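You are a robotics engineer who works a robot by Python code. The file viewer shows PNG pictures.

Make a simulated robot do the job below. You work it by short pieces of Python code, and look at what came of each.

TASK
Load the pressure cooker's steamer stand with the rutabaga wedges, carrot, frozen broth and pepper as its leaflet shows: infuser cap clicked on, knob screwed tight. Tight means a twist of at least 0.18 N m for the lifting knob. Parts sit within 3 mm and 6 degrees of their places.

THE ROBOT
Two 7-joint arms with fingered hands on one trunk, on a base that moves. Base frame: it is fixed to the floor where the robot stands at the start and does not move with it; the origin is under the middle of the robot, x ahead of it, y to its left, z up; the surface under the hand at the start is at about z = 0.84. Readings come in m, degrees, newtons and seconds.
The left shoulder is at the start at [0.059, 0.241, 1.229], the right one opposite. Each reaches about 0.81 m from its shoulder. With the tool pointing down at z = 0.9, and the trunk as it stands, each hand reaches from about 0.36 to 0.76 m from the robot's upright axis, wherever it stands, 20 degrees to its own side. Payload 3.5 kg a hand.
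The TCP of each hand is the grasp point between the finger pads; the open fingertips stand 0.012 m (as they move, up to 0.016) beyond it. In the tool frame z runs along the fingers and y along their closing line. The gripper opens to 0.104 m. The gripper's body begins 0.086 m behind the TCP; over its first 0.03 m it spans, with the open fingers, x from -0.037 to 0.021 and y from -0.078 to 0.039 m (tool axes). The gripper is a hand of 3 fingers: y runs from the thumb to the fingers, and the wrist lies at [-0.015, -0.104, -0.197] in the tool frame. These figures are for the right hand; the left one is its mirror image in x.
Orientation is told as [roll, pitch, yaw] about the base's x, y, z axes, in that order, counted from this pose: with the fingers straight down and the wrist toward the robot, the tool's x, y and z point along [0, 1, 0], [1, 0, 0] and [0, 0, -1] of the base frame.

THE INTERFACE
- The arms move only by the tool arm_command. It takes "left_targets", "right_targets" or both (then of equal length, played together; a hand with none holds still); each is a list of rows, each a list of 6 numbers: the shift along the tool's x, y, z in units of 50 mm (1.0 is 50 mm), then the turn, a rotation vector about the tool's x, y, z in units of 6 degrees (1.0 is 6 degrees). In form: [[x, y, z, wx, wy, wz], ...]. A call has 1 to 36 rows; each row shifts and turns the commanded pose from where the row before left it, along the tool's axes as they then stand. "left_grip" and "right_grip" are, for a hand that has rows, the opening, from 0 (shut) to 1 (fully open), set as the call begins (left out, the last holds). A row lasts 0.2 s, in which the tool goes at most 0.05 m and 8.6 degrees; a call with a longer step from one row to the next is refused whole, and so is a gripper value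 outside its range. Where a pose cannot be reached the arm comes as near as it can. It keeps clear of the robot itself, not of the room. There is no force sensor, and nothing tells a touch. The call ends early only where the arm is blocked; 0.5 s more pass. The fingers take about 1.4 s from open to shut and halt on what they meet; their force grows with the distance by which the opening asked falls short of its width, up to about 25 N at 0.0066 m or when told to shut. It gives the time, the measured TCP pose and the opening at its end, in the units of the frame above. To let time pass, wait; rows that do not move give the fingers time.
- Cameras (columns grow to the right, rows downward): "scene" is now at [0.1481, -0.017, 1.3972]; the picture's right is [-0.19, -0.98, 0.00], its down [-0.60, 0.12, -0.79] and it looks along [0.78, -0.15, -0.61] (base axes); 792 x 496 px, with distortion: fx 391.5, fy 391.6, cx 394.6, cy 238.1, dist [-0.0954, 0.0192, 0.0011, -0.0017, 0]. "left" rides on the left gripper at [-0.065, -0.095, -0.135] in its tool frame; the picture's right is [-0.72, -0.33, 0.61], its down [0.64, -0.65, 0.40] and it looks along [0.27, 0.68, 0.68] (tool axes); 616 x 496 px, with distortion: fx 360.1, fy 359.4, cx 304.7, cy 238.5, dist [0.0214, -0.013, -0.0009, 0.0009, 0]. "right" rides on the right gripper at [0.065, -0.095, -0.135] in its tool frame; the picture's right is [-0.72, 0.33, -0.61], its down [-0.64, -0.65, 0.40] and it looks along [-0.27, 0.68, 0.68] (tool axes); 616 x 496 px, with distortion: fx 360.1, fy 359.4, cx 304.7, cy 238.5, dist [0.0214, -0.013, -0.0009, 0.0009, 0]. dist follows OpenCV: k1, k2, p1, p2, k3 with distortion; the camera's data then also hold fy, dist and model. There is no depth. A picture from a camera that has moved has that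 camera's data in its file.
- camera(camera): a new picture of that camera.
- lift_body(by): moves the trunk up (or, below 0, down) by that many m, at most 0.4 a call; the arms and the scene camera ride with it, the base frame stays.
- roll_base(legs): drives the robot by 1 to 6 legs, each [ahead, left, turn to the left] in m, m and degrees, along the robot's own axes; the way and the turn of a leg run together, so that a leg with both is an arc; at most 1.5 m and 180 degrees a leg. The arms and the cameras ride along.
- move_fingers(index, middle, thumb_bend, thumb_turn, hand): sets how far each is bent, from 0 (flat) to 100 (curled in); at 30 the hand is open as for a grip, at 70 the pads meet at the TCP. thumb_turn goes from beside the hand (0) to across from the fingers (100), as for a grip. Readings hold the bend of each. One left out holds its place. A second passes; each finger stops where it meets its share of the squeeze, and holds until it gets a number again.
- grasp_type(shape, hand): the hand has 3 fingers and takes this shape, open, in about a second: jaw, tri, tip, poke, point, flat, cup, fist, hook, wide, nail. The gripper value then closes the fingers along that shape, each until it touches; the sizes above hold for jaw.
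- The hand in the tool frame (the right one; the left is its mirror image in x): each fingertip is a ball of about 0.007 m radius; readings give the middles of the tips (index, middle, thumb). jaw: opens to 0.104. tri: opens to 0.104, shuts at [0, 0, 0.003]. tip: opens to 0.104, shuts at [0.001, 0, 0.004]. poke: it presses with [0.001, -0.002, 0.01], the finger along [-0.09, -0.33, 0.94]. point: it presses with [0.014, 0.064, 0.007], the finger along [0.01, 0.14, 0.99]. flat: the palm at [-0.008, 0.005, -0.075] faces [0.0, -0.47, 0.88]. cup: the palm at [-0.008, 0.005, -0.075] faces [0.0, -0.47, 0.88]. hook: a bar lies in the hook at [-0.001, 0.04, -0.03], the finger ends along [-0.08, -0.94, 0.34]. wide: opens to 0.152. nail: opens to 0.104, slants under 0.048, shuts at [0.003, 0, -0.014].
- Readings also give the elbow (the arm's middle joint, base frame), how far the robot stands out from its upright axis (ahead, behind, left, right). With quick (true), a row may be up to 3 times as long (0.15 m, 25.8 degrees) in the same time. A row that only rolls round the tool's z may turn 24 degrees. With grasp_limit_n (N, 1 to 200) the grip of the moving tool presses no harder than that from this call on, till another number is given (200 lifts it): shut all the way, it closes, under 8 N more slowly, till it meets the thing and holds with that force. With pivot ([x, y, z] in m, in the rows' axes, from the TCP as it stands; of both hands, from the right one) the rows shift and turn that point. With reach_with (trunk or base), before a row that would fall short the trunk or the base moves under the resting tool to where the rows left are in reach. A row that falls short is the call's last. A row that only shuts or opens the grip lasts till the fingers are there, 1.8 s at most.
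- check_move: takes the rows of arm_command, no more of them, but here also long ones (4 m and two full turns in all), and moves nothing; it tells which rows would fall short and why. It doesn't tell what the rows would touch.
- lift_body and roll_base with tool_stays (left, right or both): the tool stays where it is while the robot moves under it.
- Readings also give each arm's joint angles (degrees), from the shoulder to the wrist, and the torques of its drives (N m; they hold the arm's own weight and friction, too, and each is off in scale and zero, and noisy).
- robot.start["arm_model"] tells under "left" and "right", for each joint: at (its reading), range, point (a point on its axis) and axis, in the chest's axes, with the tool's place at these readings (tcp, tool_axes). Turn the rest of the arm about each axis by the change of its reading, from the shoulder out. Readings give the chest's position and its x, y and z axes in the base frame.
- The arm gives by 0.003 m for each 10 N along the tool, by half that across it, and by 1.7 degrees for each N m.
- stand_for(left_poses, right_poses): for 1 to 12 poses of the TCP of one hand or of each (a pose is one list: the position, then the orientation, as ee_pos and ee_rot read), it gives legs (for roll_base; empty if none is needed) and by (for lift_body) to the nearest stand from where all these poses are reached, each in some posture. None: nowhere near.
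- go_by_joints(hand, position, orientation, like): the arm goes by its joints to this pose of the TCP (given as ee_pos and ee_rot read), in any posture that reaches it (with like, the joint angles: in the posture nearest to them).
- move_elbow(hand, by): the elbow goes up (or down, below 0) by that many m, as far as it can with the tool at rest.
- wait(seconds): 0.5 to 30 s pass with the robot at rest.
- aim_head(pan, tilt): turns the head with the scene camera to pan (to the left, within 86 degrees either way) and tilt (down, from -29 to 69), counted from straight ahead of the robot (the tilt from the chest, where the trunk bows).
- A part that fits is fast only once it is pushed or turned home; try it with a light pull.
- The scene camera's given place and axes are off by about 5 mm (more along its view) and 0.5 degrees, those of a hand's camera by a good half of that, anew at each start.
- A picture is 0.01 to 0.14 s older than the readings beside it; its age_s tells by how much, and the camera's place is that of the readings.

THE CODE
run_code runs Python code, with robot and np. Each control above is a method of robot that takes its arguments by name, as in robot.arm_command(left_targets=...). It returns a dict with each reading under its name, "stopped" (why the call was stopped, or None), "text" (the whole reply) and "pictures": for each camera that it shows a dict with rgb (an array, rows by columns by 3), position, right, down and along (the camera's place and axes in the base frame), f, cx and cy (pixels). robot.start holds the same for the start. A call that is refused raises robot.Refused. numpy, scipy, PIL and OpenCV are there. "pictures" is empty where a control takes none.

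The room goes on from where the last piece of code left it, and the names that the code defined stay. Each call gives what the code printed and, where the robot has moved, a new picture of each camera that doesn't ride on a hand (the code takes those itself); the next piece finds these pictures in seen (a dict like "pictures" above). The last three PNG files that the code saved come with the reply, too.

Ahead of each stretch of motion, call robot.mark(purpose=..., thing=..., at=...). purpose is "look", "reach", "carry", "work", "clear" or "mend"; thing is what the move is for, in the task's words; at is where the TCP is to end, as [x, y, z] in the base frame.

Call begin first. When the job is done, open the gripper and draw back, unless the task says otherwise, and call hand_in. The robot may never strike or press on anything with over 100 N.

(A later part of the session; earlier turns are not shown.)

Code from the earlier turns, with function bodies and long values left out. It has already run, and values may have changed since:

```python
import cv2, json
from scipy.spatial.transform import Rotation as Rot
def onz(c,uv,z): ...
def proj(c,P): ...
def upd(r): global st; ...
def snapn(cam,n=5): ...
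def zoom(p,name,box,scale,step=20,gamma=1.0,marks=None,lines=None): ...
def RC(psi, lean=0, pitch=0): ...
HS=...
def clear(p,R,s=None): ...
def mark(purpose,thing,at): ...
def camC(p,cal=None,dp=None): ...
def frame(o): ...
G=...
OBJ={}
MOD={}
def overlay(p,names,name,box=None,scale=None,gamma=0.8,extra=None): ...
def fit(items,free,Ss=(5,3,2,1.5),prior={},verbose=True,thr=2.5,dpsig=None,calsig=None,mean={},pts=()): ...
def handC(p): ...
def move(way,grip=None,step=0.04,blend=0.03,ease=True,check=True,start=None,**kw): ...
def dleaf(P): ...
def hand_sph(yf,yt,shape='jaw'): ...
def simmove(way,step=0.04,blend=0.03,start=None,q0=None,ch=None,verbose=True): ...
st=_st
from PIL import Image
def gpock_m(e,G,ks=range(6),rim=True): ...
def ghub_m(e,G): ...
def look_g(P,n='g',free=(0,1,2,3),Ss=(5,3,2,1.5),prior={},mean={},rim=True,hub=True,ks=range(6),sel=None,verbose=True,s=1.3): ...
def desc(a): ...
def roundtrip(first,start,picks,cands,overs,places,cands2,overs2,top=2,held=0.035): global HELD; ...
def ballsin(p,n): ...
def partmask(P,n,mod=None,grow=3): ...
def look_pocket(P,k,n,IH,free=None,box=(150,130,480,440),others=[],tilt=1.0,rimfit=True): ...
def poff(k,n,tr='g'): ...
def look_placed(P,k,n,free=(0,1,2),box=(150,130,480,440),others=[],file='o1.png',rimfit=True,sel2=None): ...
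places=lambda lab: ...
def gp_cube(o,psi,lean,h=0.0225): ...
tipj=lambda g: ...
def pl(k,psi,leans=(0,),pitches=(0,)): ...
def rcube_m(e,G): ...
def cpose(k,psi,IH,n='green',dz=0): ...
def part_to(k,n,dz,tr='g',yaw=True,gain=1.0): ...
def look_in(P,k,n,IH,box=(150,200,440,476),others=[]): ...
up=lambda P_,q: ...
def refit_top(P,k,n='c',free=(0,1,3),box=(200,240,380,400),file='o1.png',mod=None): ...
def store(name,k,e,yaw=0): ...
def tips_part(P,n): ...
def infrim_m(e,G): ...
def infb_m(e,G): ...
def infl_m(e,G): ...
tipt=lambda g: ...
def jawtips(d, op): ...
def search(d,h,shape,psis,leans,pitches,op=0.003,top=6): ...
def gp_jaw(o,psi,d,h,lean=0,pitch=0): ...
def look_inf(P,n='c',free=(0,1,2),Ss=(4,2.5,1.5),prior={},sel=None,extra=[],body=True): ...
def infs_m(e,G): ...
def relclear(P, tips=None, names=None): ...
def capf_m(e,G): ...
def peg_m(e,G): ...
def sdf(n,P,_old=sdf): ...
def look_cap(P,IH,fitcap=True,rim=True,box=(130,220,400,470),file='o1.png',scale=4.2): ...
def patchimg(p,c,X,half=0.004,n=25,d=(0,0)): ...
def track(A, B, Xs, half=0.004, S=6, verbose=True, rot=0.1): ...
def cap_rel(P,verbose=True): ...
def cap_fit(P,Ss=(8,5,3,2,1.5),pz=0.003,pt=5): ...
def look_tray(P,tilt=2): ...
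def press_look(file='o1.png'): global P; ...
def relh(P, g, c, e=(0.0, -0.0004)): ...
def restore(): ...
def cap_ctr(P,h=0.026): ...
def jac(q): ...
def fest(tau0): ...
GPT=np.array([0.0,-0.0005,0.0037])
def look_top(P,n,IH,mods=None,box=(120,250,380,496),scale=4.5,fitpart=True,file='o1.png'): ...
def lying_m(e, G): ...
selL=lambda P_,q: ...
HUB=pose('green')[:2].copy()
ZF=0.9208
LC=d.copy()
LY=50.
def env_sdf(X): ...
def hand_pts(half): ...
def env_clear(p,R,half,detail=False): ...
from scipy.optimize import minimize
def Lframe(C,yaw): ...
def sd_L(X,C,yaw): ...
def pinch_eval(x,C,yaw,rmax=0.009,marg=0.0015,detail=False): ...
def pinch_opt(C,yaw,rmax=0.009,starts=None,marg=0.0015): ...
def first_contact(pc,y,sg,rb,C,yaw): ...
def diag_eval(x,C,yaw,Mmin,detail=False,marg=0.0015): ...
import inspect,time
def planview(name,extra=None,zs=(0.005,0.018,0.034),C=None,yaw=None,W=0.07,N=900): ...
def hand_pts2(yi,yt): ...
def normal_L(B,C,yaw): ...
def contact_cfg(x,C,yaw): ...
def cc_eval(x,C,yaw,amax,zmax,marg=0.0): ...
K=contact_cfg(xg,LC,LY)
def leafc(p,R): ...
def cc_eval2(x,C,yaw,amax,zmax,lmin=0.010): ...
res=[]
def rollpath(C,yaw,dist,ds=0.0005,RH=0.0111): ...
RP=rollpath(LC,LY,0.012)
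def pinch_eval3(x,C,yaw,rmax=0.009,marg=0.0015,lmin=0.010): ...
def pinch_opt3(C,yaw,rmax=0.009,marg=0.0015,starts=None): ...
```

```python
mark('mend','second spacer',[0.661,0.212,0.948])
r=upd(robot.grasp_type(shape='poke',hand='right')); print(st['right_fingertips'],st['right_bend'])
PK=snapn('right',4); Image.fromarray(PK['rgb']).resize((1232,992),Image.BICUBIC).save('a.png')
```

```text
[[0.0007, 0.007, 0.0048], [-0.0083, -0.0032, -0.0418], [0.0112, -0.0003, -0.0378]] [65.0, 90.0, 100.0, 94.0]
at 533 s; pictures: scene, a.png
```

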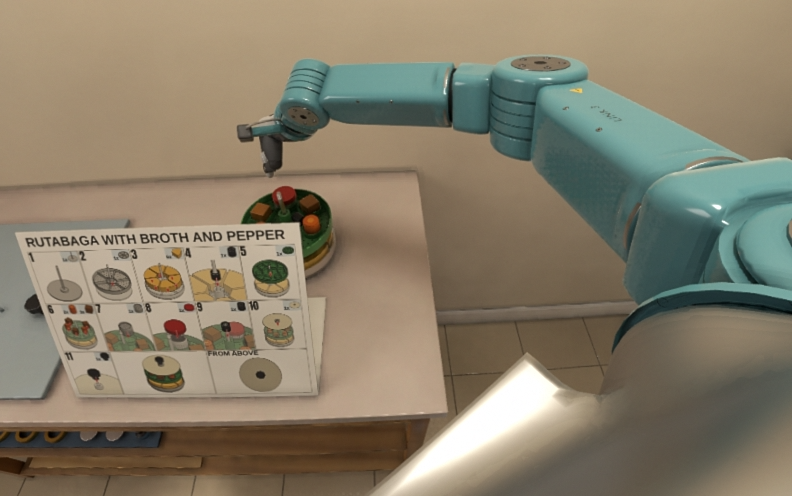

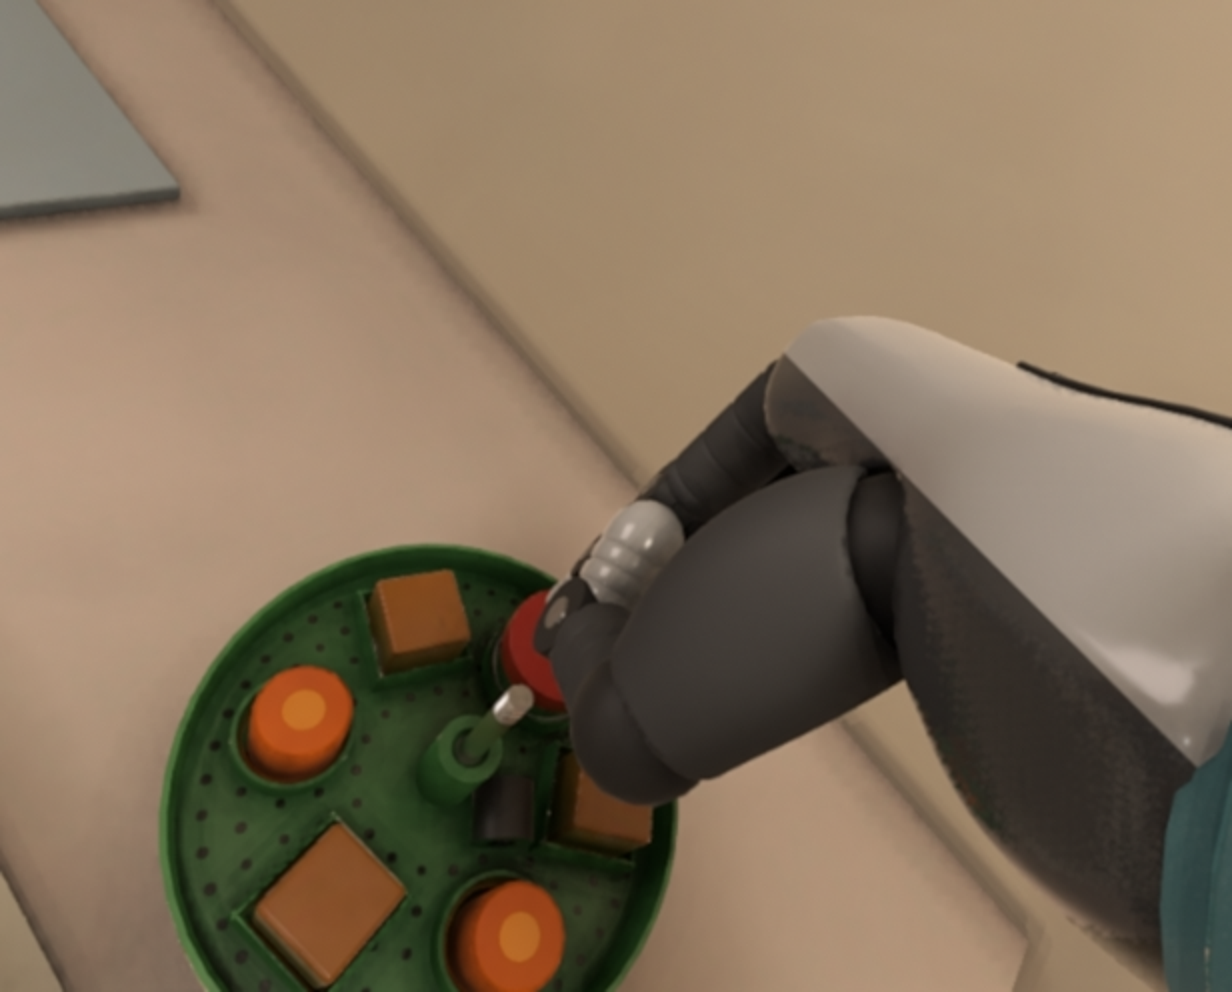

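```python
BALL=np.array(st['right_fingertips'][0]); print(BALL)
def poke_pts():
    H=hand_sph(BALL[1],-0.007,'tip')
    c=[([0.0112,0.003,-0.036],0.0085),([0.0112,-0.0003,-0.0378],0.0075),([0.007,-0.022,-0.033],0.0115),([0.004,-0.036,-0.055],0.014),([0.003,-0.038,-0.07],0.017),([0.005,-0.035,-0.092],0.016)]
    H['thumb']=np.array([[*(np.array(a[0])*(1-t)+np.array(b[0])*t),a[1]*(1-t)+b[1]*t] for a,b in zip(c[:-1],c[1:]) for t in np.linspace(0,1,5)])
    H['index'][:,2]+=np.linspace(0.0008,0,len(H['index']))
    H['middle'][:,2]+=np.linspace(0.008,0,len(H['middle']))
    S=np.concatenate(list(H.values())); lab=np.concatenate([[k]*len(v) for k,v in H.items()]); return S,lab
PS,PL=poke_pts()
def poke_clear(B,R,detail=False):
    X=B-R@BALL+PS[:,:3]@R.T; E=env_sdf(X)
    if detail: return sorted((round(float((v-PS[:,3])[PL==k].min()*1000),1),k,n) for n,v in E.items() for k in('index','thumb','middle','body'))[:4]
    return min((v-PS[:,3]).min() for v in E.values())*1000
def ballpath(C,yaw,dist,a0,s=-0.0065,press=0.0):
    out=[]
    for C_,y,d in rollpath(C,yaw,dist):
        c,a=Lframe(C_,y); n=np.array([-a[1],a[0],0]); al=np.radians(a0)+d/0.0175
        out.append(c+s*a+0.0175*(np.sin(al)*n+np.cos(al)*np.array([0,0,1]))-[0,0,press])
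    return np.array(out)
BP=ballpath(LC,LY,0.0095,-21,press=0.001); print(((BP[::3]-np.r_[HUB,ZF])*1000).round(1))
for psi in(0,10,20):
    for lean in(10,18,26):
        for pt in(-3,2):
            R=RC(psi,lean,pt); print(psi,lean,pt,[round(poke_clear(BP[i],R),1) for i in(0,9,-1)],'leaf',round(1000*leafc(BP[-1]-R@BALL,R)),poke_clear(BP[0],R,True)[0],poke_clear(BP[-1],R,True)[0])
```

```text
[0.0007 0.007  0.0048]
[[  7.6 -32.6  26. ]
 [  5.3 -31.3  26.5]
 [  3.3 -29.6  26.9]
 [  1.5 -27.6  27.1]
 [ -0.  -25.4  27.2]
 [ -1.2 -23.   27.2]
 [ -1.8 -20.6  27. ]]
0 10 -3 [np.float64(0.6), np.float64(8.0), np.float64(1.1)] leaf -14 (0.6, 'index', 'c3') (1.1, 'index', 'ghub')
0 10 2 [np.float64(0.0), np.float64(7.3), np.float64(1.2)] leaf 5 (0.0, 'index', 'c3') (1.2, 'index', 'ghub')
0 18 -3 [np.float64(-0.2), np.float64(7.0), np.float64(1.7)] leaf -12 (-0.2, 'index', 'c3') (1.7, 'index', 'ghub')
0 18 2 [np.float64(-0.8), np.float64(6.2), np.float64(1.7)] leaf 5 (-0.8, 'index', 'c3') (1.7, 'index', 'ghub')
0 26 -3 [np.float64(-1.0), np.float64(5.9), np.float64(1.7)] leaf 1 (-1.0, 'index', 'c3') (1.7, 'index', 'ghub')
0 26 2 [np.float64(-1.7), np.float64(4.9), np.float64(1.7)] leaf 13 (-1.7, 'index', 'c3') (1.7, 'index', 'ghub')
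10 10 -3 [np.float64(1.3), np.float64(8.6), np.float64(0.1)] leaf -2 (1.3, 'index', 'c3') (0.1, 'index', 'ghub')
10 10 2 [np.float64(0.8), np.float64(8.2), np.float64(0.2)] leaf 16 (0.8, 'index', 'c3') (0.2, 'index', 'ghub')
10 18 -3 [np.float64(0.4), np.float64(7.7), np.float64(1.4)] leaf 10 (0.4, 'index', 'c3') (1.4, 'index', 'ghub')
10 18 2 [np.float64(-0.2), np.float64(7.0), np.float64(1.3)] leaf 24 (-0.2, 'index', 'c3') (1.3, 'index', 'ghub')
10 26 -3 [np.float64(-0.6), np.float64(6.5), np.float64(1.7)] leaf 17 (-0.6, 'index', 'c3') (1.7, 'index', 'ghub')
10 26 2 [np.float64(-1.1), np.float64(5.6), np.float64(1.7)] leaf 32 (-1.1, 'index', 'c3') (1.7, 'index', 'ghub')
20 10 -3 [np.float64(1.9), np.float64(7.5), np.float64(-1.0)] leaf 9 (1.9, 'index', 'c3') (-1.0, 'index', 'ghub')
20 10 2 [np.float64(1.6), np.float64(7.4), np.float64(-1.1)] leaf 21 (1.6, 'index', 'c3') (-1.1, 'index', 'ghub')
20 18 -3 [np.float64(1.0), np.float64(8.5), np.float64(0.5)] leaf 16 (1.0, 'index', 'c3') (0.5, 'index', 'ghub')
20 18 2 [np.float64(0.6), np.float64(8.0), np.float64(0.4)] leaf 29 (0.6, 'index', 'c3') (0.4, 'index', 'ghub')
20 26 -3 [np.float64(-0.0), np.float64(7.2), np.float64(1.5)] leaf 23 (-0.0, 'index', 'c3') (1.5, 'index', 'ghub')
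20 26 2 [np.float64(-0.5), np.float64(6.6), np.float64(1.4)] leaf 37 (-0.5, 'index', 'c3') (1.4, 'index', 'ghub')
at 533 s; pictures: none, as the robot has not moved
```

```python
def rollway(C,yaw,dist=0.0093,a0=-17,s=-0.0073,press=0.001,psi=18,l0=10,l1=18,pt=-2):
    rp=rollpath(C,yaw,dist); out=[]; D=rp[-1][2]
    for C_,y,d in rp:
        c,a=Lframe(C_,y); n=np.array([-a[1],a[0],0]); l=l0+(l1-l0)*d/D; al=np.radians(a0)+(d-0.0068*np.radians(l-l0))/0.0175
        B=c+s*a+0.0175*(np.sin(al)*n+np.cos(al)*np.array([0,0,1]))-[0,0,press]; out.append((B,RC(psi,l,pt)))
    return out
RW=rollway(LC,LY)
for B,R in RW[::3]+RW[-1:]: print(((B-np.r_[HUB,ZF])*1000).round(1),poke_clear(B,R,True)[:2],round(1000*leafc(B-R@BALL,R)))
B0,R0_=RW[0]; pA=B0-R0_@BALL
way=[(pA+[0,0,0.075],R0_),(pA+[0,0,0.03],R0_)]
s=simmove(way,step=0.02,blend=0.02,start=handC(PK)); print([round(poke_clear(p+R@BALL,R),1) for p,R in s['poses']])
```

```text
[  6.2 -32.5  26.4] [(2.8, 'index', 'c3'), (9.1, 'index', 'walls')] 19
[  4.  -31.1  26.8] [(5.1, 'index', 'c3'), (9.5, 'index', 'k2')] 18
[  2.1 -29.4  27. ] [(7.3, 'index', 'c3'), (9.3, 'index', 'k2')] 17
[  0.4 -27.4  27.2] [(7.9, 'index', 'ghub'), (9.7, 'index', 'c3')] 16
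[ -1.  -25.3  27.2] [(5.7, 'index', 'ghub'), (10.6, 'index', 'k2')] 16
[ -2.1 -22.9  27.1] [(3.4, 'index', 'ghub'), (10.7, 'index', 'rod')] 16
[ -2.7 -20.5  27. ] [(1.2, 'index', 'ghub'), (8.5, 'index', 'rod')] 16
[ -2.8 -19.7  26.9] [(0.4, 'index', 'ghub'), (7.8, 'index', 'rod')] 17
sim q [ 69.  37. -89.  74.  39. -48.  78.] err 0.0000 margin 57 (j3) leaf 0.025 wall 0.182 q2max 38 dq 5 elb [ 0.46 -0.12  1.26]
[np.float64(32.6), np.float64(26.5), np.float64(19.7), np.float64(20.0), np.float64(21.3), np.float64(21.1), np.float64(20.1)]
at 533 s; pictures: none, as the robot has not moved
```

```python
move(way,step=0.02,blend=0.02)
P1=snapn('right',4)
OBJ['g']=list(OBJ['green']); look_g(P1,'g'); print(np.round(OBJ['g'],4))
overlay(P1,[('g',lambda e,G:gpock_m(e,G,range(6))),('g',ghub_m)],'a.png',gamma=0.6)
zoom(P1,'b.png',[200,260,360,420],6,gamma=0.55);
```

```text
rows 6 err mm [-1.7  0.2 -0.8] (reading [-0.6  1.6 -0.3] ) deg [ 0.18 -0.02  0.43] gap 0.0002 elbow [ 0.462 -0.116  1.258] q [68.1, 36.6, -87.4, 73.0, 38.4, -47.3, 77.1]
g0=653.47(0.08) g1=244.39(0.06) g2=917.50(0.15) g3=8.98(0.12)
  n,med 222r:g:30:0.23 222:g:28:0.21 222:g:33:0.13
[0.6535 0.2444 0.9175 8.9832 0.     0.    ]
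at 535 s; pictures: scene, a.png, b.png
```

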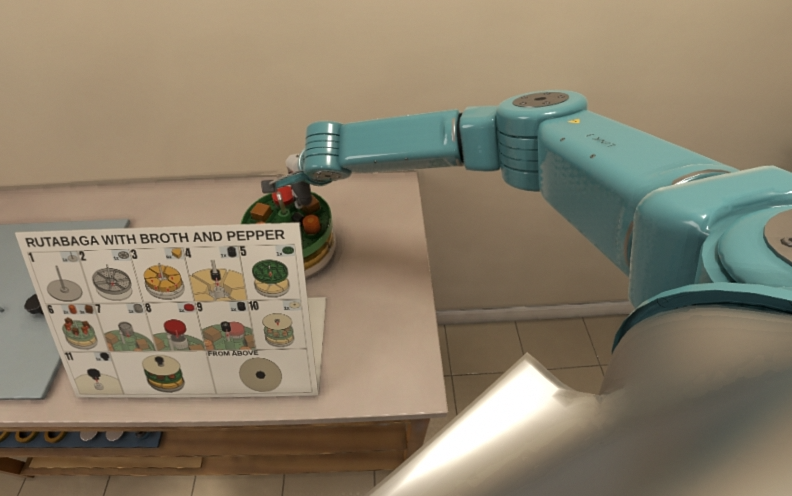

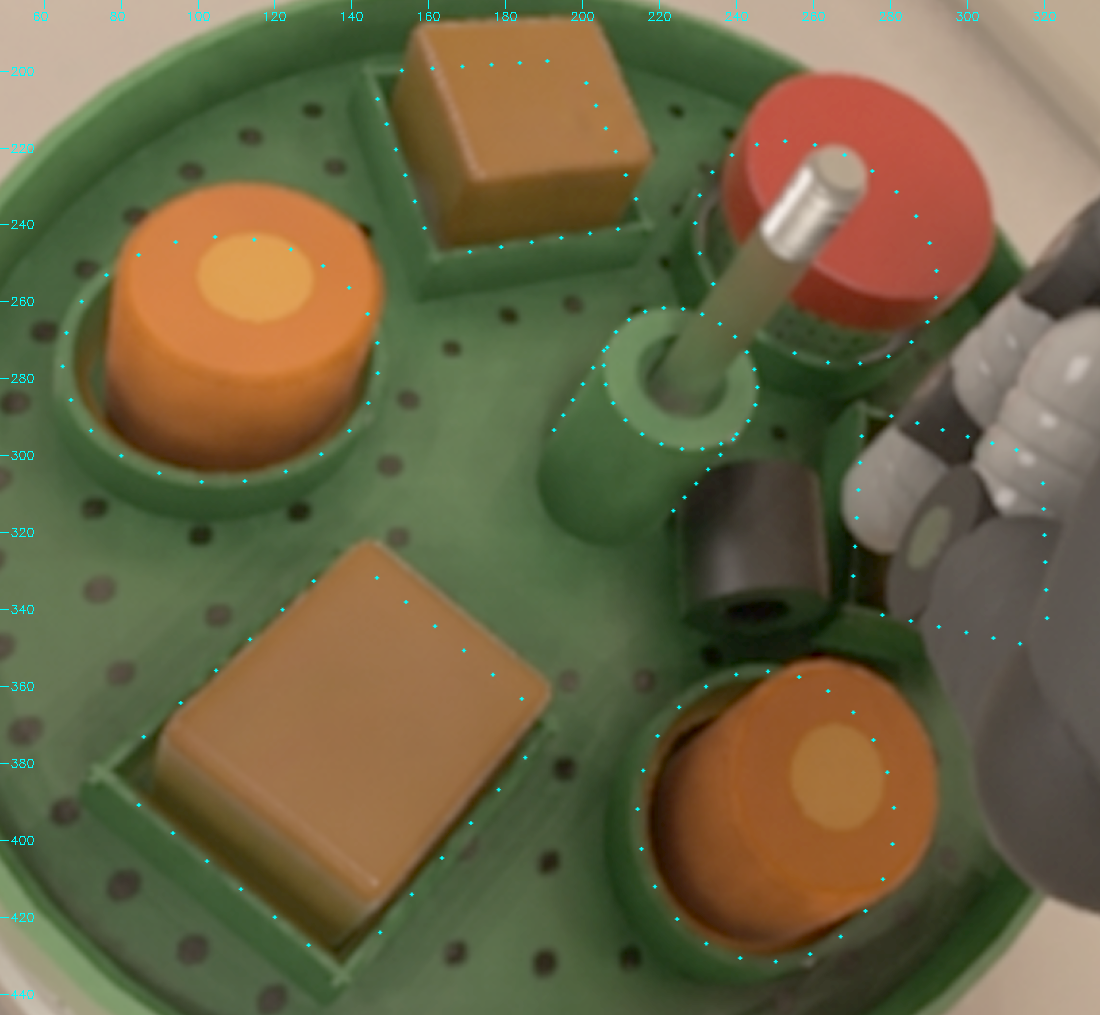

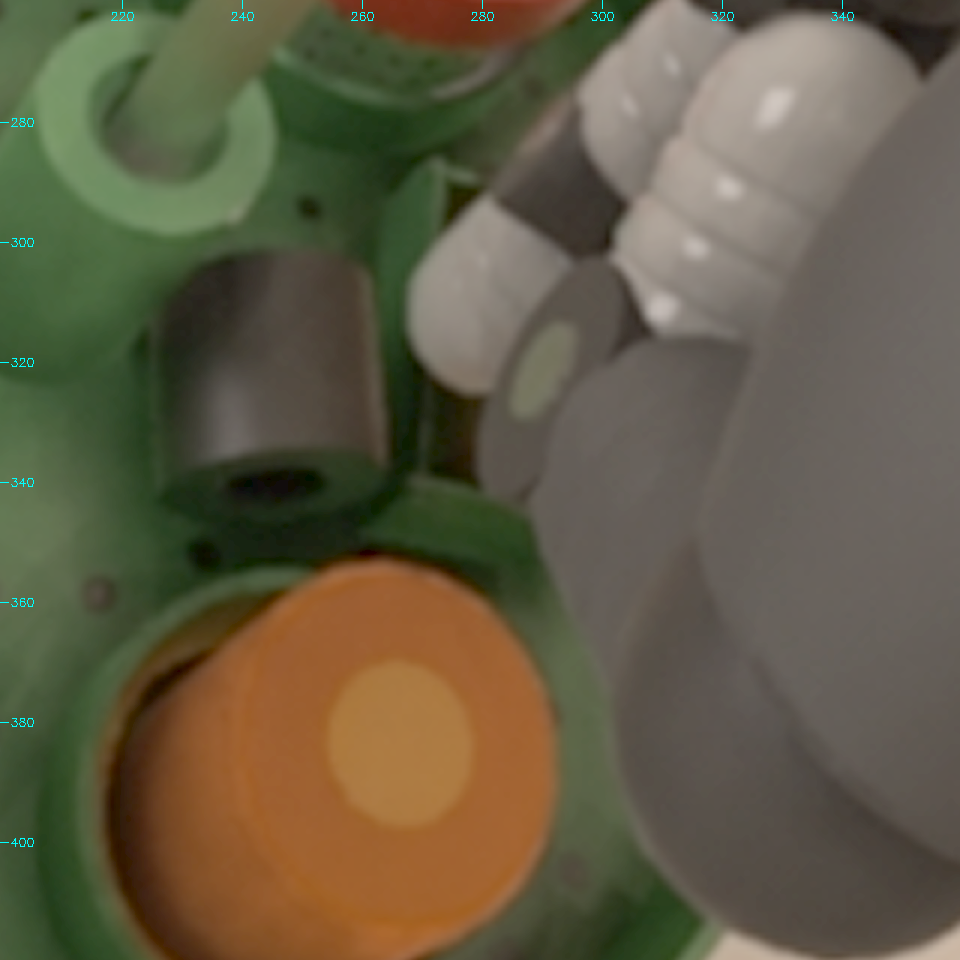

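```python
print(st['right_fingertips'],st['right_bend'])
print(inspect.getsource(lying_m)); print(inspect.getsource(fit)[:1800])
def Lcurves(c,a,hole=0.0052):
    n=np.array([-a[1],a[0],0]); z=np.array([0,0,1.]); t=np.linspace(0,2*np.pi,50)[:,None]; ring=np.cos(t)*n+np.sin(t)*z
    return [c-0.0101*a+0.0107*ring,c+0.0101*a+0.0107*ring,c-0.0101*a+hole*ring]
def showL(P,g,C,yaw,name,box,scale=10,ball=True):
    cam=camC(P); c=np.r_[np.array(g[:2])+C,g[2]+0.003+0.0107]; a=np.array([np.cos(np.radians(yaw)),np.sin(np.radians(yaw)),0])
    L=[proj(cam,x) for x in Lcurves(c,a)]
    if ball:
        p,R=handC(P); B=p+R@np.array(st['right_fingertips'][0]); d=B-cam['position']; d/=np.linalg.norm(d); e1=np.cross(d,[0,0,1]); e1/=np.linalg.norm(e1); e2=np.cross(d,e1); t=np.linspace(0,2*np.pi,50)[:,None]
        L.append((proj(cam,B+0.0068*(np.cos(t)*e1+np.sin(t)*e2)),(255,255,0)))
    zoom(P,name,box,scale,gamma=0.5,lines=L)
showL(P1,OBJ['g'],LC,LY,'a.png',[210,280,310,365])
```

```text
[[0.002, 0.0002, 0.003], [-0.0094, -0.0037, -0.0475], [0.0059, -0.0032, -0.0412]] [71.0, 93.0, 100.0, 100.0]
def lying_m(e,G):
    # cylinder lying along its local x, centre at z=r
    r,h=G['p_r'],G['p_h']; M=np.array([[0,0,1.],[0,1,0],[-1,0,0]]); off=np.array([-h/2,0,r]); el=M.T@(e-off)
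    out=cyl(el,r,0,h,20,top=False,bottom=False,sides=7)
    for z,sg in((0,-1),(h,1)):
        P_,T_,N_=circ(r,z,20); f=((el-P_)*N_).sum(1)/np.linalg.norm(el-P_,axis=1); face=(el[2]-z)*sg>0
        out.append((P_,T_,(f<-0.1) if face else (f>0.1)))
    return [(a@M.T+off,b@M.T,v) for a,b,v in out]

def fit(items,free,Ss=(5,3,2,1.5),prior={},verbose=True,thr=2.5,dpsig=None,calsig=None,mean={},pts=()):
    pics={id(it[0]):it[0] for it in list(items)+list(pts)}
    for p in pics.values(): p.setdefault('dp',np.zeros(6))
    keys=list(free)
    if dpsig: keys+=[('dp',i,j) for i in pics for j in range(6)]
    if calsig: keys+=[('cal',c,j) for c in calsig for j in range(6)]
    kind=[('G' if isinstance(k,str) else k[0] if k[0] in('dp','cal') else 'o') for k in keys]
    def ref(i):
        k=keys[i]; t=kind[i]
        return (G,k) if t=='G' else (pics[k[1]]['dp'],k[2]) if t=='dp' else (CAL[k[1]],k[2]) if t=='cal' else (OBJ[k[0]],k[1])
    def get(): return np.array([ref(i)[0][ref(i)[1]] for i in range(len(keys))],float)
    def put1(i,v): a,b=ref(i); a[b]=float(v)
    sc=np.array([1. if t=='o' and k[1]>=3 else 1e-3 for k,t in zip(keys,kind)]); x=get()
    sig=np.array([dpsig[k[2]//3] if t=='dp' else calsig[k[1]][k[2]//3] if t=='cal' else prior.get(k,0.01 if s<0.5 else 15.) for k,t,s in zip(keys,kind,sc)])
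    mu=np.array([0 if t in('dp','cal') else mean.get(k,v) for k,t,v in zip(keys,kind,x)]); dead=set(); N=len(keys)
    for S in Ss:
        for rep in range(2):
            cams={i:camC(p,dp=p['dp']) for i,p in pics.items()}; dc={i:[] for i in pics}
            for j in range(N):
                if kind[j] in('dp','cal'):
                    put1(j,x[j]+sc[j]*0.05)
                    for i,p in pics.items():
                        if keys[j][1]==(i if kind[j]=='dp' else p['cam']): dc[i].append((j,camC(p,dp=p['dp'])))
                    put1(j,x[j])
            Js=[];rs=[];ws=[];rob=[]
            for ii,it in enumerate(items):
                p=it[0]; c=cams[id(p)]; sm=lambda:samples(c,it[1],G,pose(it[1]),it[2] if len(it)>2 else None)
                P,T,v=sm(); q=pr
at 535 s; pictures: a.png
```

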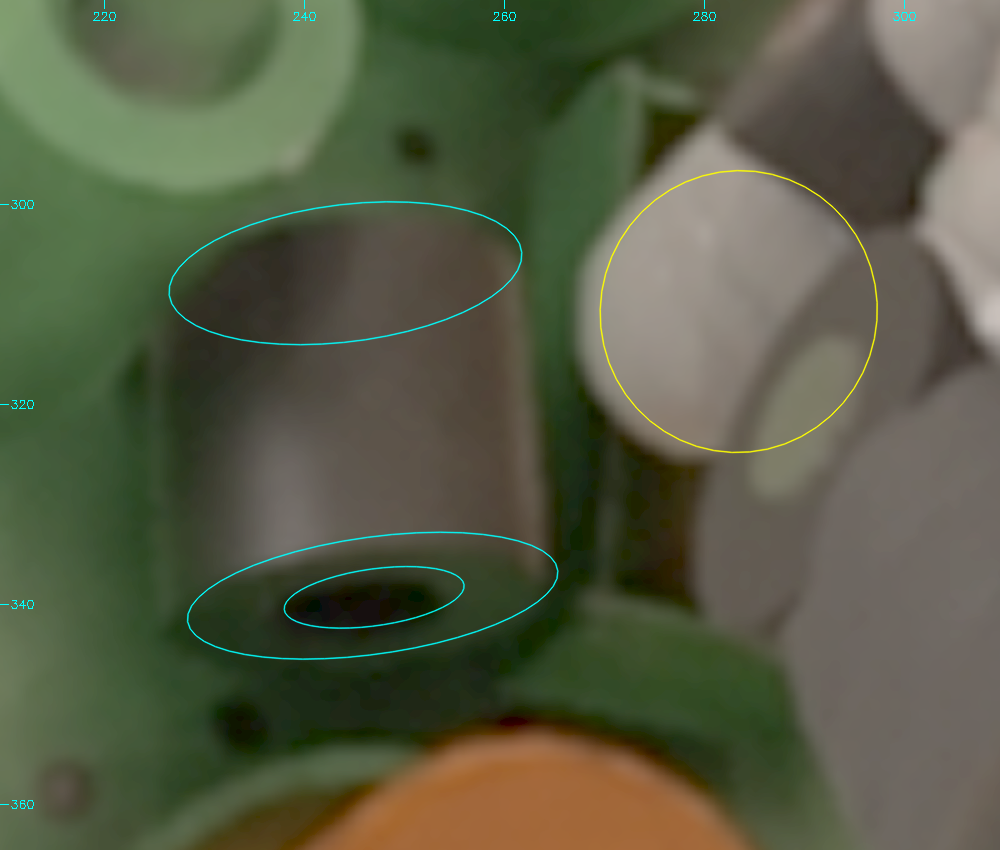

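```python
BALL=np.array(st['right_fingertips'][0]); PS,PL=poke_pts()
def fitL(P,g,C,yaw,hole=None,near=(),far=(),side=(),dz=0):
    cam=camC(P)
    def res(x):
        c=np.r_[np.array(g[:2])+x[:2]*1e-3,g[2]+0.0137+dz]; a=np.array([np.cos(np.radians(x[2])),np.sin(np.radians(x[2])),0]); n=np.array([-a[1],a[0],0]); z=np.array([0,0,1.]); t=np.linspace(0,2*np.pi,720)[:,None]; ring=np.cos(t)*n+np.sin(t)*z
        r=[]
        if hole is not None: r+=list(proj(cam,(c-0.0101*a)[None])[0]-hole)
        for pts,s in((near,-0.0101),(far,0.0101)):
            Q=proj(cam,c+s*a+0.0105*ring); m=Q.mean(0)
            for q in pts:
                i=np.argmin(np.linalg.norm(Q-q,axis=1)); T=Q[(i+1)%719]-Q[i-1]; T/=np.linalg.norm(T); r.append(np.cross(T,np.array(q)-Q[i]))
        for q in side:
            d=ray(cam,q) if False else None
            X=onz(cam,np.array(q,float),c[2]); X=np.ravel(X); d=X-cam['position']; m=np.cross(d,a); m/=np.linalg.norm(m); r.append((abs((cam['position']-c)@m)-0.0107)*1700)
        return np.array(r)
    from scipy.optimize import least_squares
    o=least_squares(res,np.r_[C*1000,yaw],diff_step=None,x_scale=1,jac='3-point'); print('L',o.x.round(1),'res',o.fun.round(1)); return o.x[:2]*1e-3,o.x[2]
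LC1,LY1=fitL(P1,OBJ['g'],LC,LY,hole=np.array([245.3,340.2]),near=[(245,334.7),(235,336.5),(256,334.5),(243,346.8)],far=[(247,301),(238,302.8),(256,302)],side=[(224.8,320),(225.5,338),(261.3,310),(264.6,334)])
showL(P1,OBJ['g'],LC1,LY1,'a.png',[210,280,310,365])
RW=rollway(LC1,LY1,dist=0.0085,a0=-19)
print([(round(d*1000,1),(C*1000).round(1),round(y,1)) for C,y,d in rollpath(LC1,LY1,0.0095)[::3]])
for B,R in RW[::3]+RW[-1:]: print(((B-np.r_[HUB,ZF])*1000).round(1),poke_clear(B,R,True)[:2],round(1000*leafc(B-R@BALL,R)))
p,R=handC(P1); print('ball now rel tray',((p+R@BALL-np.array(OBJ['g'][:3])-[0,0,0.003])*1000).round(1))
```

```text
L [  5.7 -23.6  49.6] res [ 0.1  0.5  0.  -0.3  0.  -0.3 -0.   0.8 -0.3  0.7  0.8  0.4  1.2]
[(0.0, array([  5.7, -23.6]), np.float64(49.6)), (1.5, array([  5.4, -23.4]), np.float64(43.0)), (3.0, array([  5.2, -23.1]), np.float64(36.8)), (4.5, array([  4.8, -22.7]), np.float64(31.7)), (6.0, array([  4.5, -22.1]), np.float64(26.6)), (7.5, array([  4.3, -21.7]), np.float64(20.9)), (9.0, array([  4.2, -21.4]), np.float64(14.0))]
[  5.3 -32.9  26.2] [(0.4, 'index', 'c3'), (6.9, 'index', 'walls')] 25
[  3.1 -31.7  26.6] [(2.4, 'index', 'c3'), (8.2, 'index', 'k2')] 24
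[  1.2 -30.   26.9] [(4.6, 'index', 'c3'), (7.9, 'index', 'k2')] 23
[ -0.5 -28.   27.1] [(6.7, 'index', 'c3'), (8.3, 'index', 'k2')] 23
[ -1.8 -25.8  27.2] [(6.7, 'index', 'ghub'), (8.8, 'index', 'c3')] 22
[ -2.8 -23.5  27.2] [(4.4, 'index', 'ghub'), (10.7, 'index', 'k2')] 22
[ -3.3 -21.9  27.1] [(2.8, 'index', 'ghub'), (10.1, 'index', 'rod')] 23
ball now rel tray [ -0.8 -33.1  57.7]
at 535 s; pictures: a.png
```

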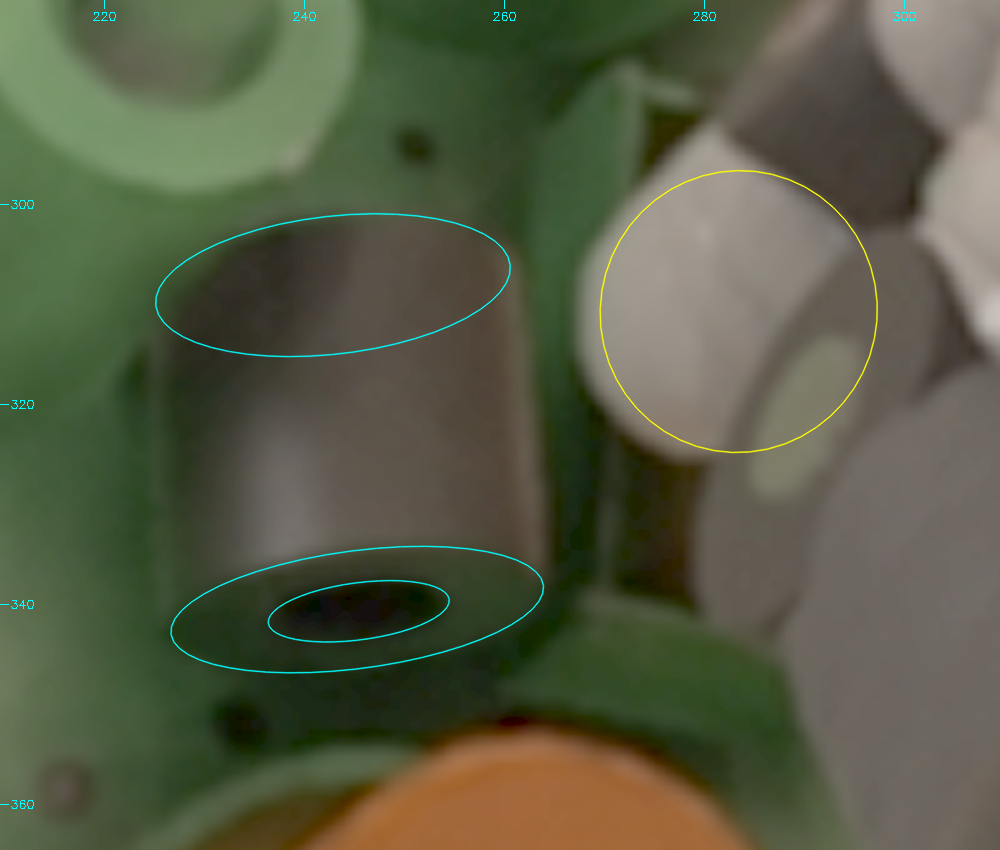

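```python
OBJ['g0']=list(OBJ['green']); MOD['g0']=MOD.get('g'); look_g(PK,'g0'); print(np.round(OBJ['g0'],4))
showL(PK,OBJ['g0'],LC1,LY1,'a.png',[215,365,295,440],12,ball=False)
print(G['p_r'],G['p_h'],{k:round(v,4) for k,v in G.items() if k.startswith('g_')})
```

```text
g00=655.00(0.10) g01=245.80(0.07) g02=917.26(0.27) g03=8.67(0.12)
  n,med 221r:g0:40:0.29 221:g0:26:0.27 221:g0:34:0.22
[0.655  0.2458 0.9173 8.6748 0.     0.    ]
0.010668472944877383 0.020241484949399736 {'g_R': 0.0898, 'g_h': 0.0226}
at 535 s; pictures: a.png
```

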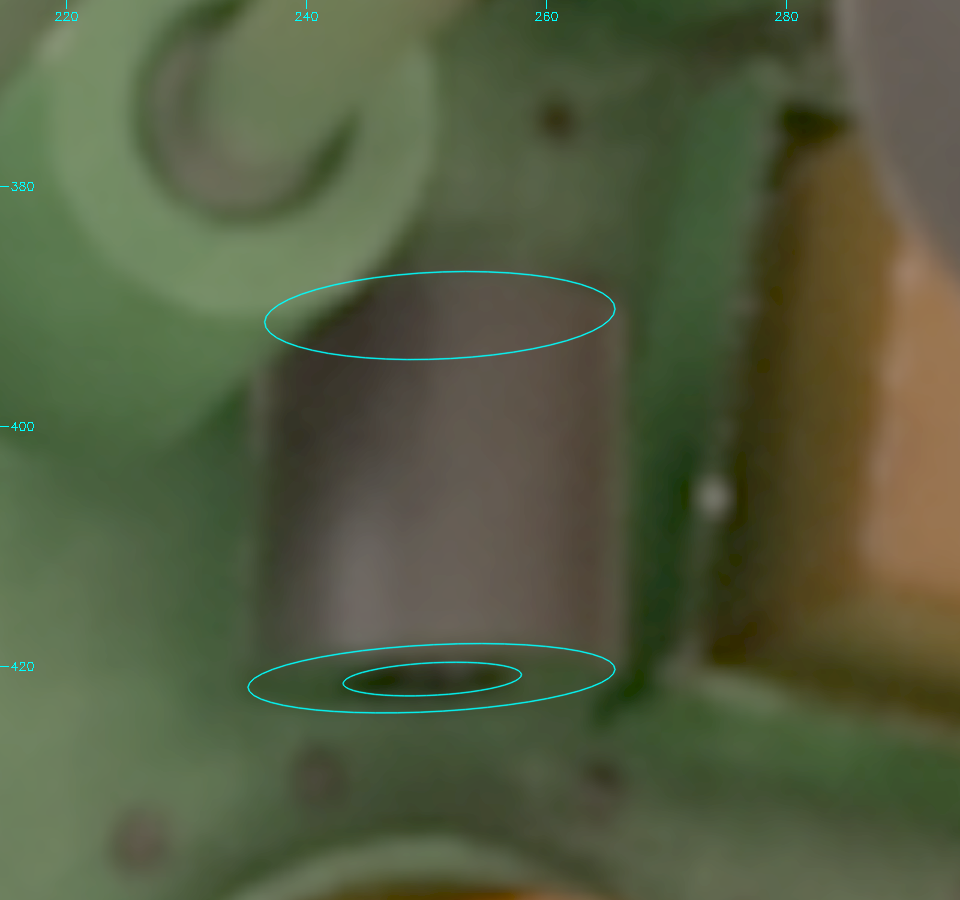

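```python
PS[PL=='index',1]-=np.interp(PS[PL=='index',2],[-0.078,-0.033,-0.008,0.003],[0,0.003,0.0035,0])
RS=0.011
def rollway(C,yaw,dist=0.0085,a0=-18,s=-0.007,press=0.001,psi=18,l0=10,l1=18,pt=-2):
    rp=rollpath(C,yaw,dist); out=[]; D=rp[-1][2]
    for C_,y,d in rp:
        c,a=Lframe(C_,y); c[2]=ZF+RS; n=np.array([-a[1],a[0],0]); l=l0+(l1-l0)*d/D; al=np.radians(a0)+(d-0.0068*np.radians(l-l0))/(RS+0.0068)
        B=c+s*a+(RS+0.0068)*(np.sin(al)*n+np.cos(al)*np.array([0,0,1]))-[0,0,press]; out.append((B,RC(psi,l,pt)))
    return out
RW=rollway(LC1,LY1,press=0)
for B,R in RW[::4]+RW[-1:]: print(((B-np.r_[HUB,ZF])*1000).round(1),poke_clear(B,R,True)[:2])
def off(g): return np.array(g[:3])+[0,0,0.003]-np.r_[HUB,ZF]
B,R=RW[0]; pT=B+off(OBJ['g'])-R@BALL
move([(pT+[0,0,0.016],R),(pT+[0,0,0.0025],R)],step=0.012,blend=0.01)
def lookpoke(name='a.png',C=None,yaw=None,free=(0,1,2,3),box=[215,255,325,350]):
    P=snapn('right',4); OBJ['g'][4]=OBJ['g'][5]=0.; look_g(P,'g',free=free); p,R=handC(P); g=OBJ['g']
    print('tips',st['right_fingertips'][0],'ball rel tray',((p+R@np.array(st['right_fingertips'][0])-np.array(g[:3])-[0,0,0.003])*1000).round(1))
    showL(P,g,LC1 if C is None else C,LY1 if yaw is None else yaw,name,box,9); return P
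P2=lookpoke(free=(0,1,2,3,4,5)); print('want',((RW[0][0]-np.r_[HUB,ZF])*1000).round(1))
Image.fromarray(P2['rgb']).resize((1232,992),Image.BICUBIC).save('b.png')
```

```text
[  5.4 -32.5  27.9] [(1.8, 'index', 'c3'), (8.4, 'index', 'walls')]
[  2.5 -30.8  28.4] [(4.7, 'index', 'c3'), (8.4, 'index', 'k2')]
[  0.2 -28.4  28.7] [(7.7, 'index', 'c3'), (8.5, 'index', 'k2')]
[ -1.6 -25.5  28.8] [(6.5, 'index', 'ghub'), (9.6, 'index', 'k2')]
[ -2.9 -22.4  28.7] [(3.5, 'index', 'ghub'), (10.8, 'index', 'rod')]
[ -3.1 -21.6  28.7] [(2.7, 'index', 'ghub'), (10.1, 'index', 'rod')]
rows 4 err mm [1.  0.2 0.2] (reading [ 3.4  1.8 -2.2] ) deg [-0.22 -0.05 -0.13] gap 0.0002 elbow [ 0.457 -0.102  1.242] q [66.7, 33.3, -89.3, 65.8, 38.1, -43.2, 77.2]
g0=653.49(0.09) g1=244.42(0.06) g2=918.45(0.14) g3=8.84(0.09) g4=0.19(0.11) g5=0.16(0.13)
  n,med 223r:g:33:0.28 223:g:24:0.14 223:g:34:0.09
tips [0.002, 0.0002, 0.003] ball rel tray [  6.4 -32.4  29.6]
want [  5.4 -32.5  27.9]
at 536 s; pictures: scene, a.png, b.png
```

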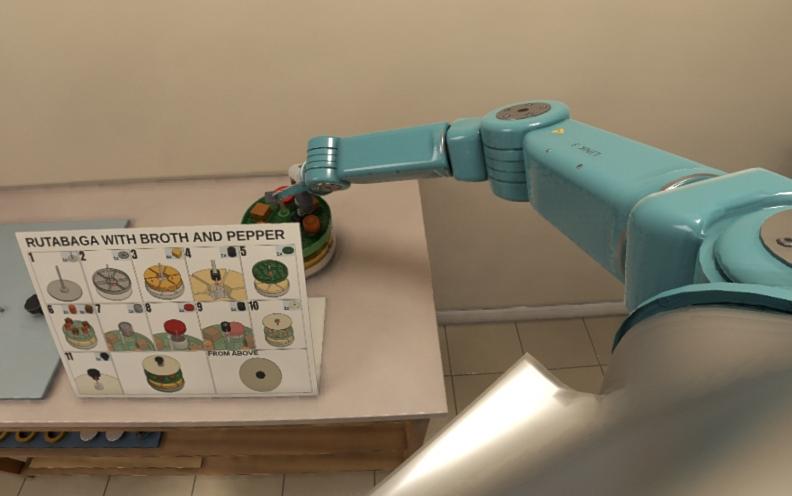

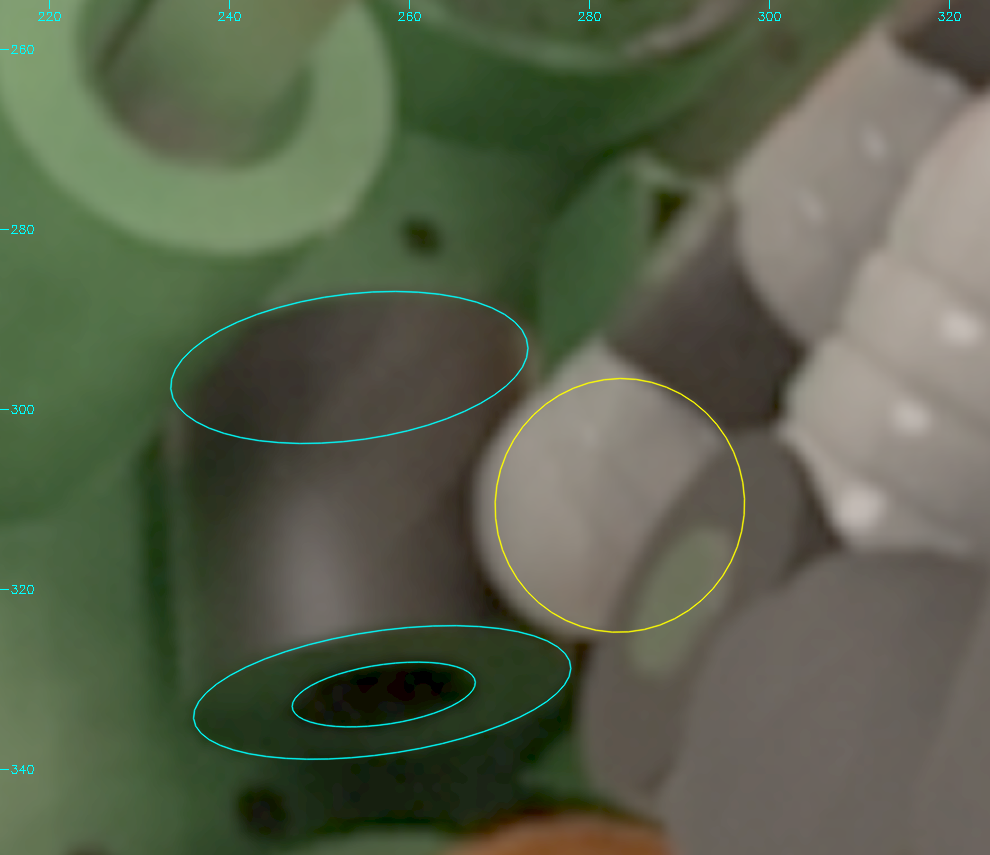

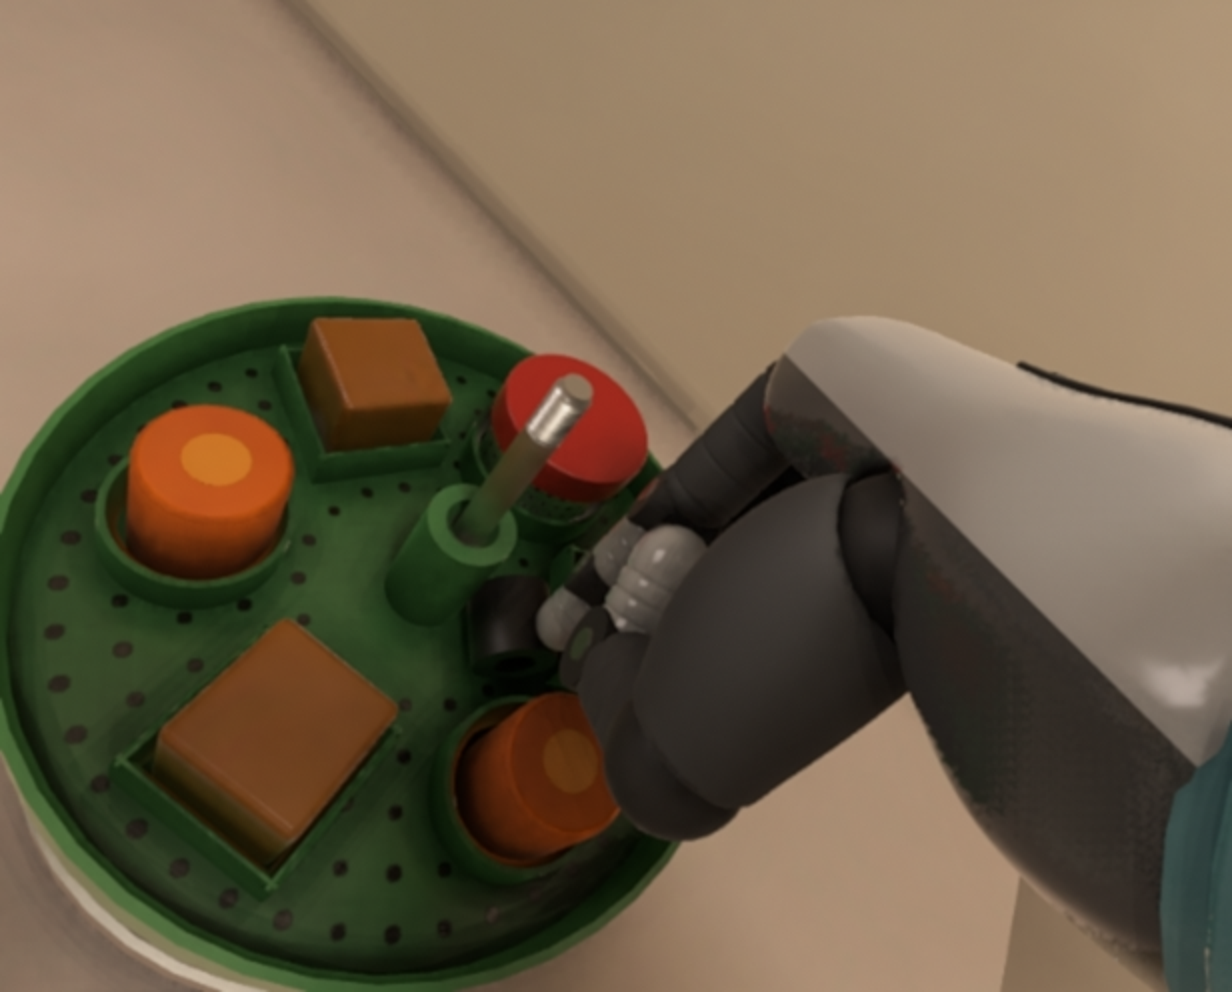

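```python
tau0=np.array(st['right_joint torques']); g2=list(OBJ['g'])
p,R=handC(P2); move([(p+[-0.0008,0,-0.0022],R)],step=0.002)
P3=lookpoke(free=(0,1,2,3,4,5)); print('F',fest(tau0).round(1))
```

```text
rows 2 err mm [ 1.5 -0.6 -0.1] (reading [ 2.5  0.9 -0.5] ) deg [-0.01 -0.02 -0.12] gap 0.0002 elbow [ 0.456 -0.102  1.245] q [66.5, 33.3, -89.2, 65.9, 37.8, -43.2, 77.5]
g0=654.59(0.09) g1=243.99(0.06) g2=917.18(0.13) g3=8.24(0.11) g4=0.33(0.11) g5=0.09(0.14)
  n,med 224r:g:32:0.31 224:g:25:0.24 224:g:33:0.12
tips [0.0012, 0.001, 0.0037] ball rel tray [  7.  -33.   27.9]
F [-0.7  0.4 -1.4]
at 537 s; pictures: scene, a.png
```

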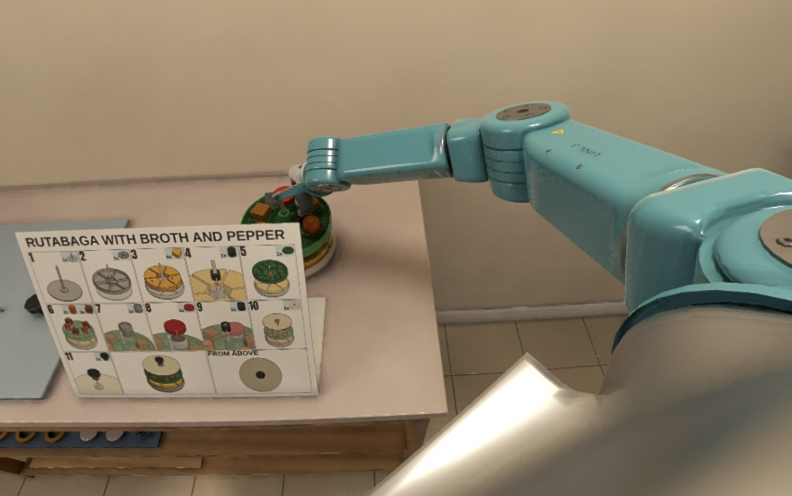

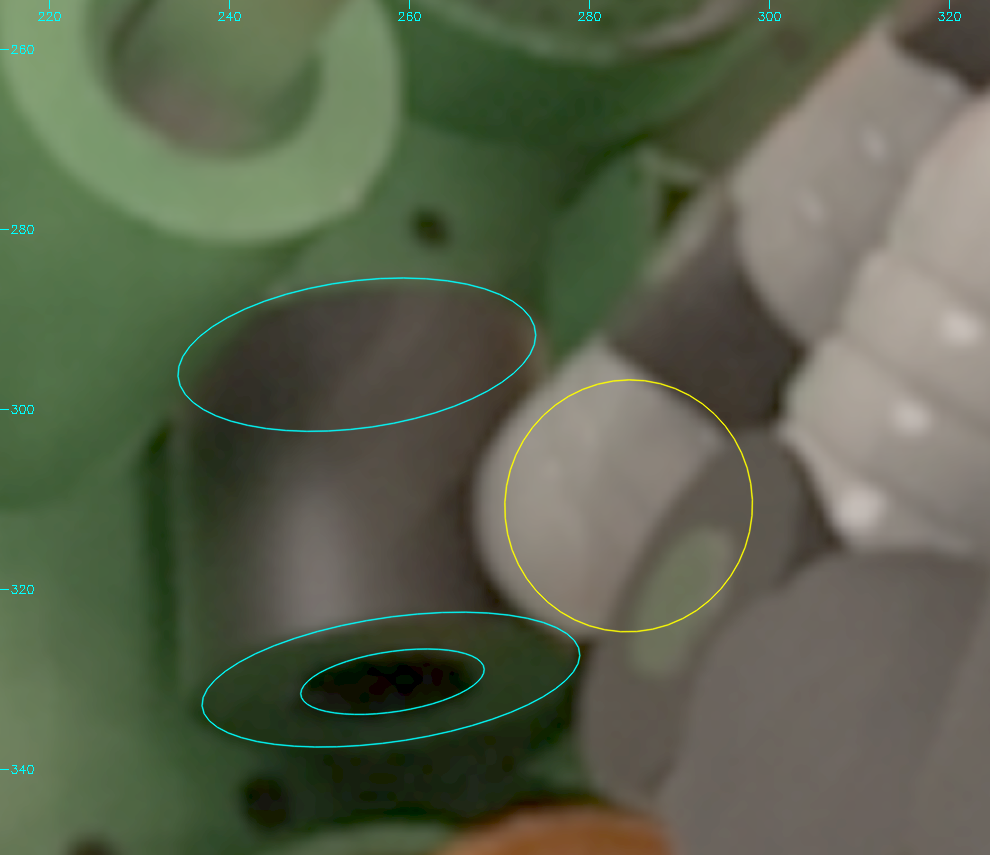

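```python
def shift2(A,B,q,h=9):
    a=cv2.cvtColor(A['rgb'],cv2.COLOR_RGB2GRAY).astype(np.float32); b=cv2.cvtColor(B['rgb'],cv2.COLOR_RGB2GRAY).astype(np.float32)
    a8=a.astype(np.uint8); b8=b.astype(np.uint8); q=np.array(q,np.float32).reshape(-1,1,2)
    q2,s_,e=cv2.calcOpticalFlowPyrLK(a8,b8,q,None,winSize=(2*h+1,2*h+1),maxLevel=2,criteria=(3,50,0.001)); return (q2-q).reshape(-1,2)
Q=[(286,196),(257,331),(244,345),(262,281),(236,268),(143,311),(198,356),(108,229),(190,203),(30,341),(196,463),(350,212),(275,312)]
for q,d in zip(Q,shift2(P2,P3,Q)): print(q,d.round(2))
for PP in(P2,P3):
    OBJ['g']=list(g2); look_g(PP,'g',free=(0,1,2,3,4,5),verbose=False); p,R=handC(PP); g=OBJ['g']; Rg=frame(g)[1] if False else Rot.from_euler('xyz',[0,0,0]).as_matrix()
    print(np.round(g,4),((p+R@BALL-np.array(g[:3])-[0,0,0.003])*1000).round(1),np.degrees(Rot.from_matrix(R@RC(18,10,-2).T).as_rotvec()).round(2))
```

```text
(286, 196) [ 1.64 -2.64]
(257, 331) [ 0.33 -0.87]
(244, 345) [ 0.45 -1.05]
(262, 281) [ 1.01 -0.97]
(236, 268) [ 1.13 -1.59]
(143, 311) [ 0.56 -2.33]
(198, 356) [ 0.25 -1.33]
(108, 229) [ 1.19 -2.76]
(190, 203) [ 0.49 -1.52]
(30, 341) [ 0.1  -3.02]
(196, 463) [-0.72 -1.18]
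(350, 212) [ 0.29 -0.21]
(275, 312) [0.12 0.05]
[0.6535 0.2444 0.9185 8.8419 0.1894 0.1677] [  6.4 -32.4  29.6] [-0.22 -0.05 -0.13]
[0.6546 0.244  0.9172 8.2379 0.3367 0.099 ] [  6.  -32.6  28.7] [-0.23 -0.08 -0.25]
at 537 s; pictures: none, as the robot has not moved
```

```python
def rollseg(P,i0,i1,dz=0.,every=2):
    p,R=handC(P); B=p+R@BALL; way=[]
    idx=list(range(i0+every,i1,every))+[i1]
    for i in idx:
        Bi=B+RW[i][0]-RW[i0][0]+[0,0,dz*(i-i0)/(i1-i0)]; Ri=RW[i][1]@RW[i0][1].T@R; way.append((Bi-Ri@BALL,Ri))
    return way
way=rollseg(P3,0,6,dz=-0.0007)
move(way,step=0.0025,blend=0.001,start=handC(P3))
P4=lookpoke(free=(0,1,2,3,4,5),C=rollpath(LC1,LY1,0.003)[-1][0],yaw=rollpath(LC1,LY1,0.003)[-1][1]); print('F',fest(tau0).round(1),'want',((RW[6][0]-np.r_[HUB,ZF])*1000).round(1))
```

```text
rows 8 err mm [-0.7 -1.4  1.1] (reading [-0.9 -0.8 -0.1] ) deg [-0.28 -0.17 -0.26] gap 0.0002 elbow [ 0.456 -0.112  1.241] q [65.4, 34.5, -88.2, 67.4, 37.1, -41.7, 79.2]
g0=653.83(0.08) g1=244.97(0.07) g2=918.26(0.14) g3=7.72(0.11) g4=0.27(0.11) g5=-0.06(0.13)
  n,med 225r:g:32:0.24 225:g:28:0.18 225:g:33:0.13
tips [0.0019, -0.0007, 0.0032] ball rel tray [  1.2 -32.4  28.3]
F [-2.4  2.2 -1.9] want [  1.3 -29.7  28.6]
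at 538 s; pictures: scene, a.png
```

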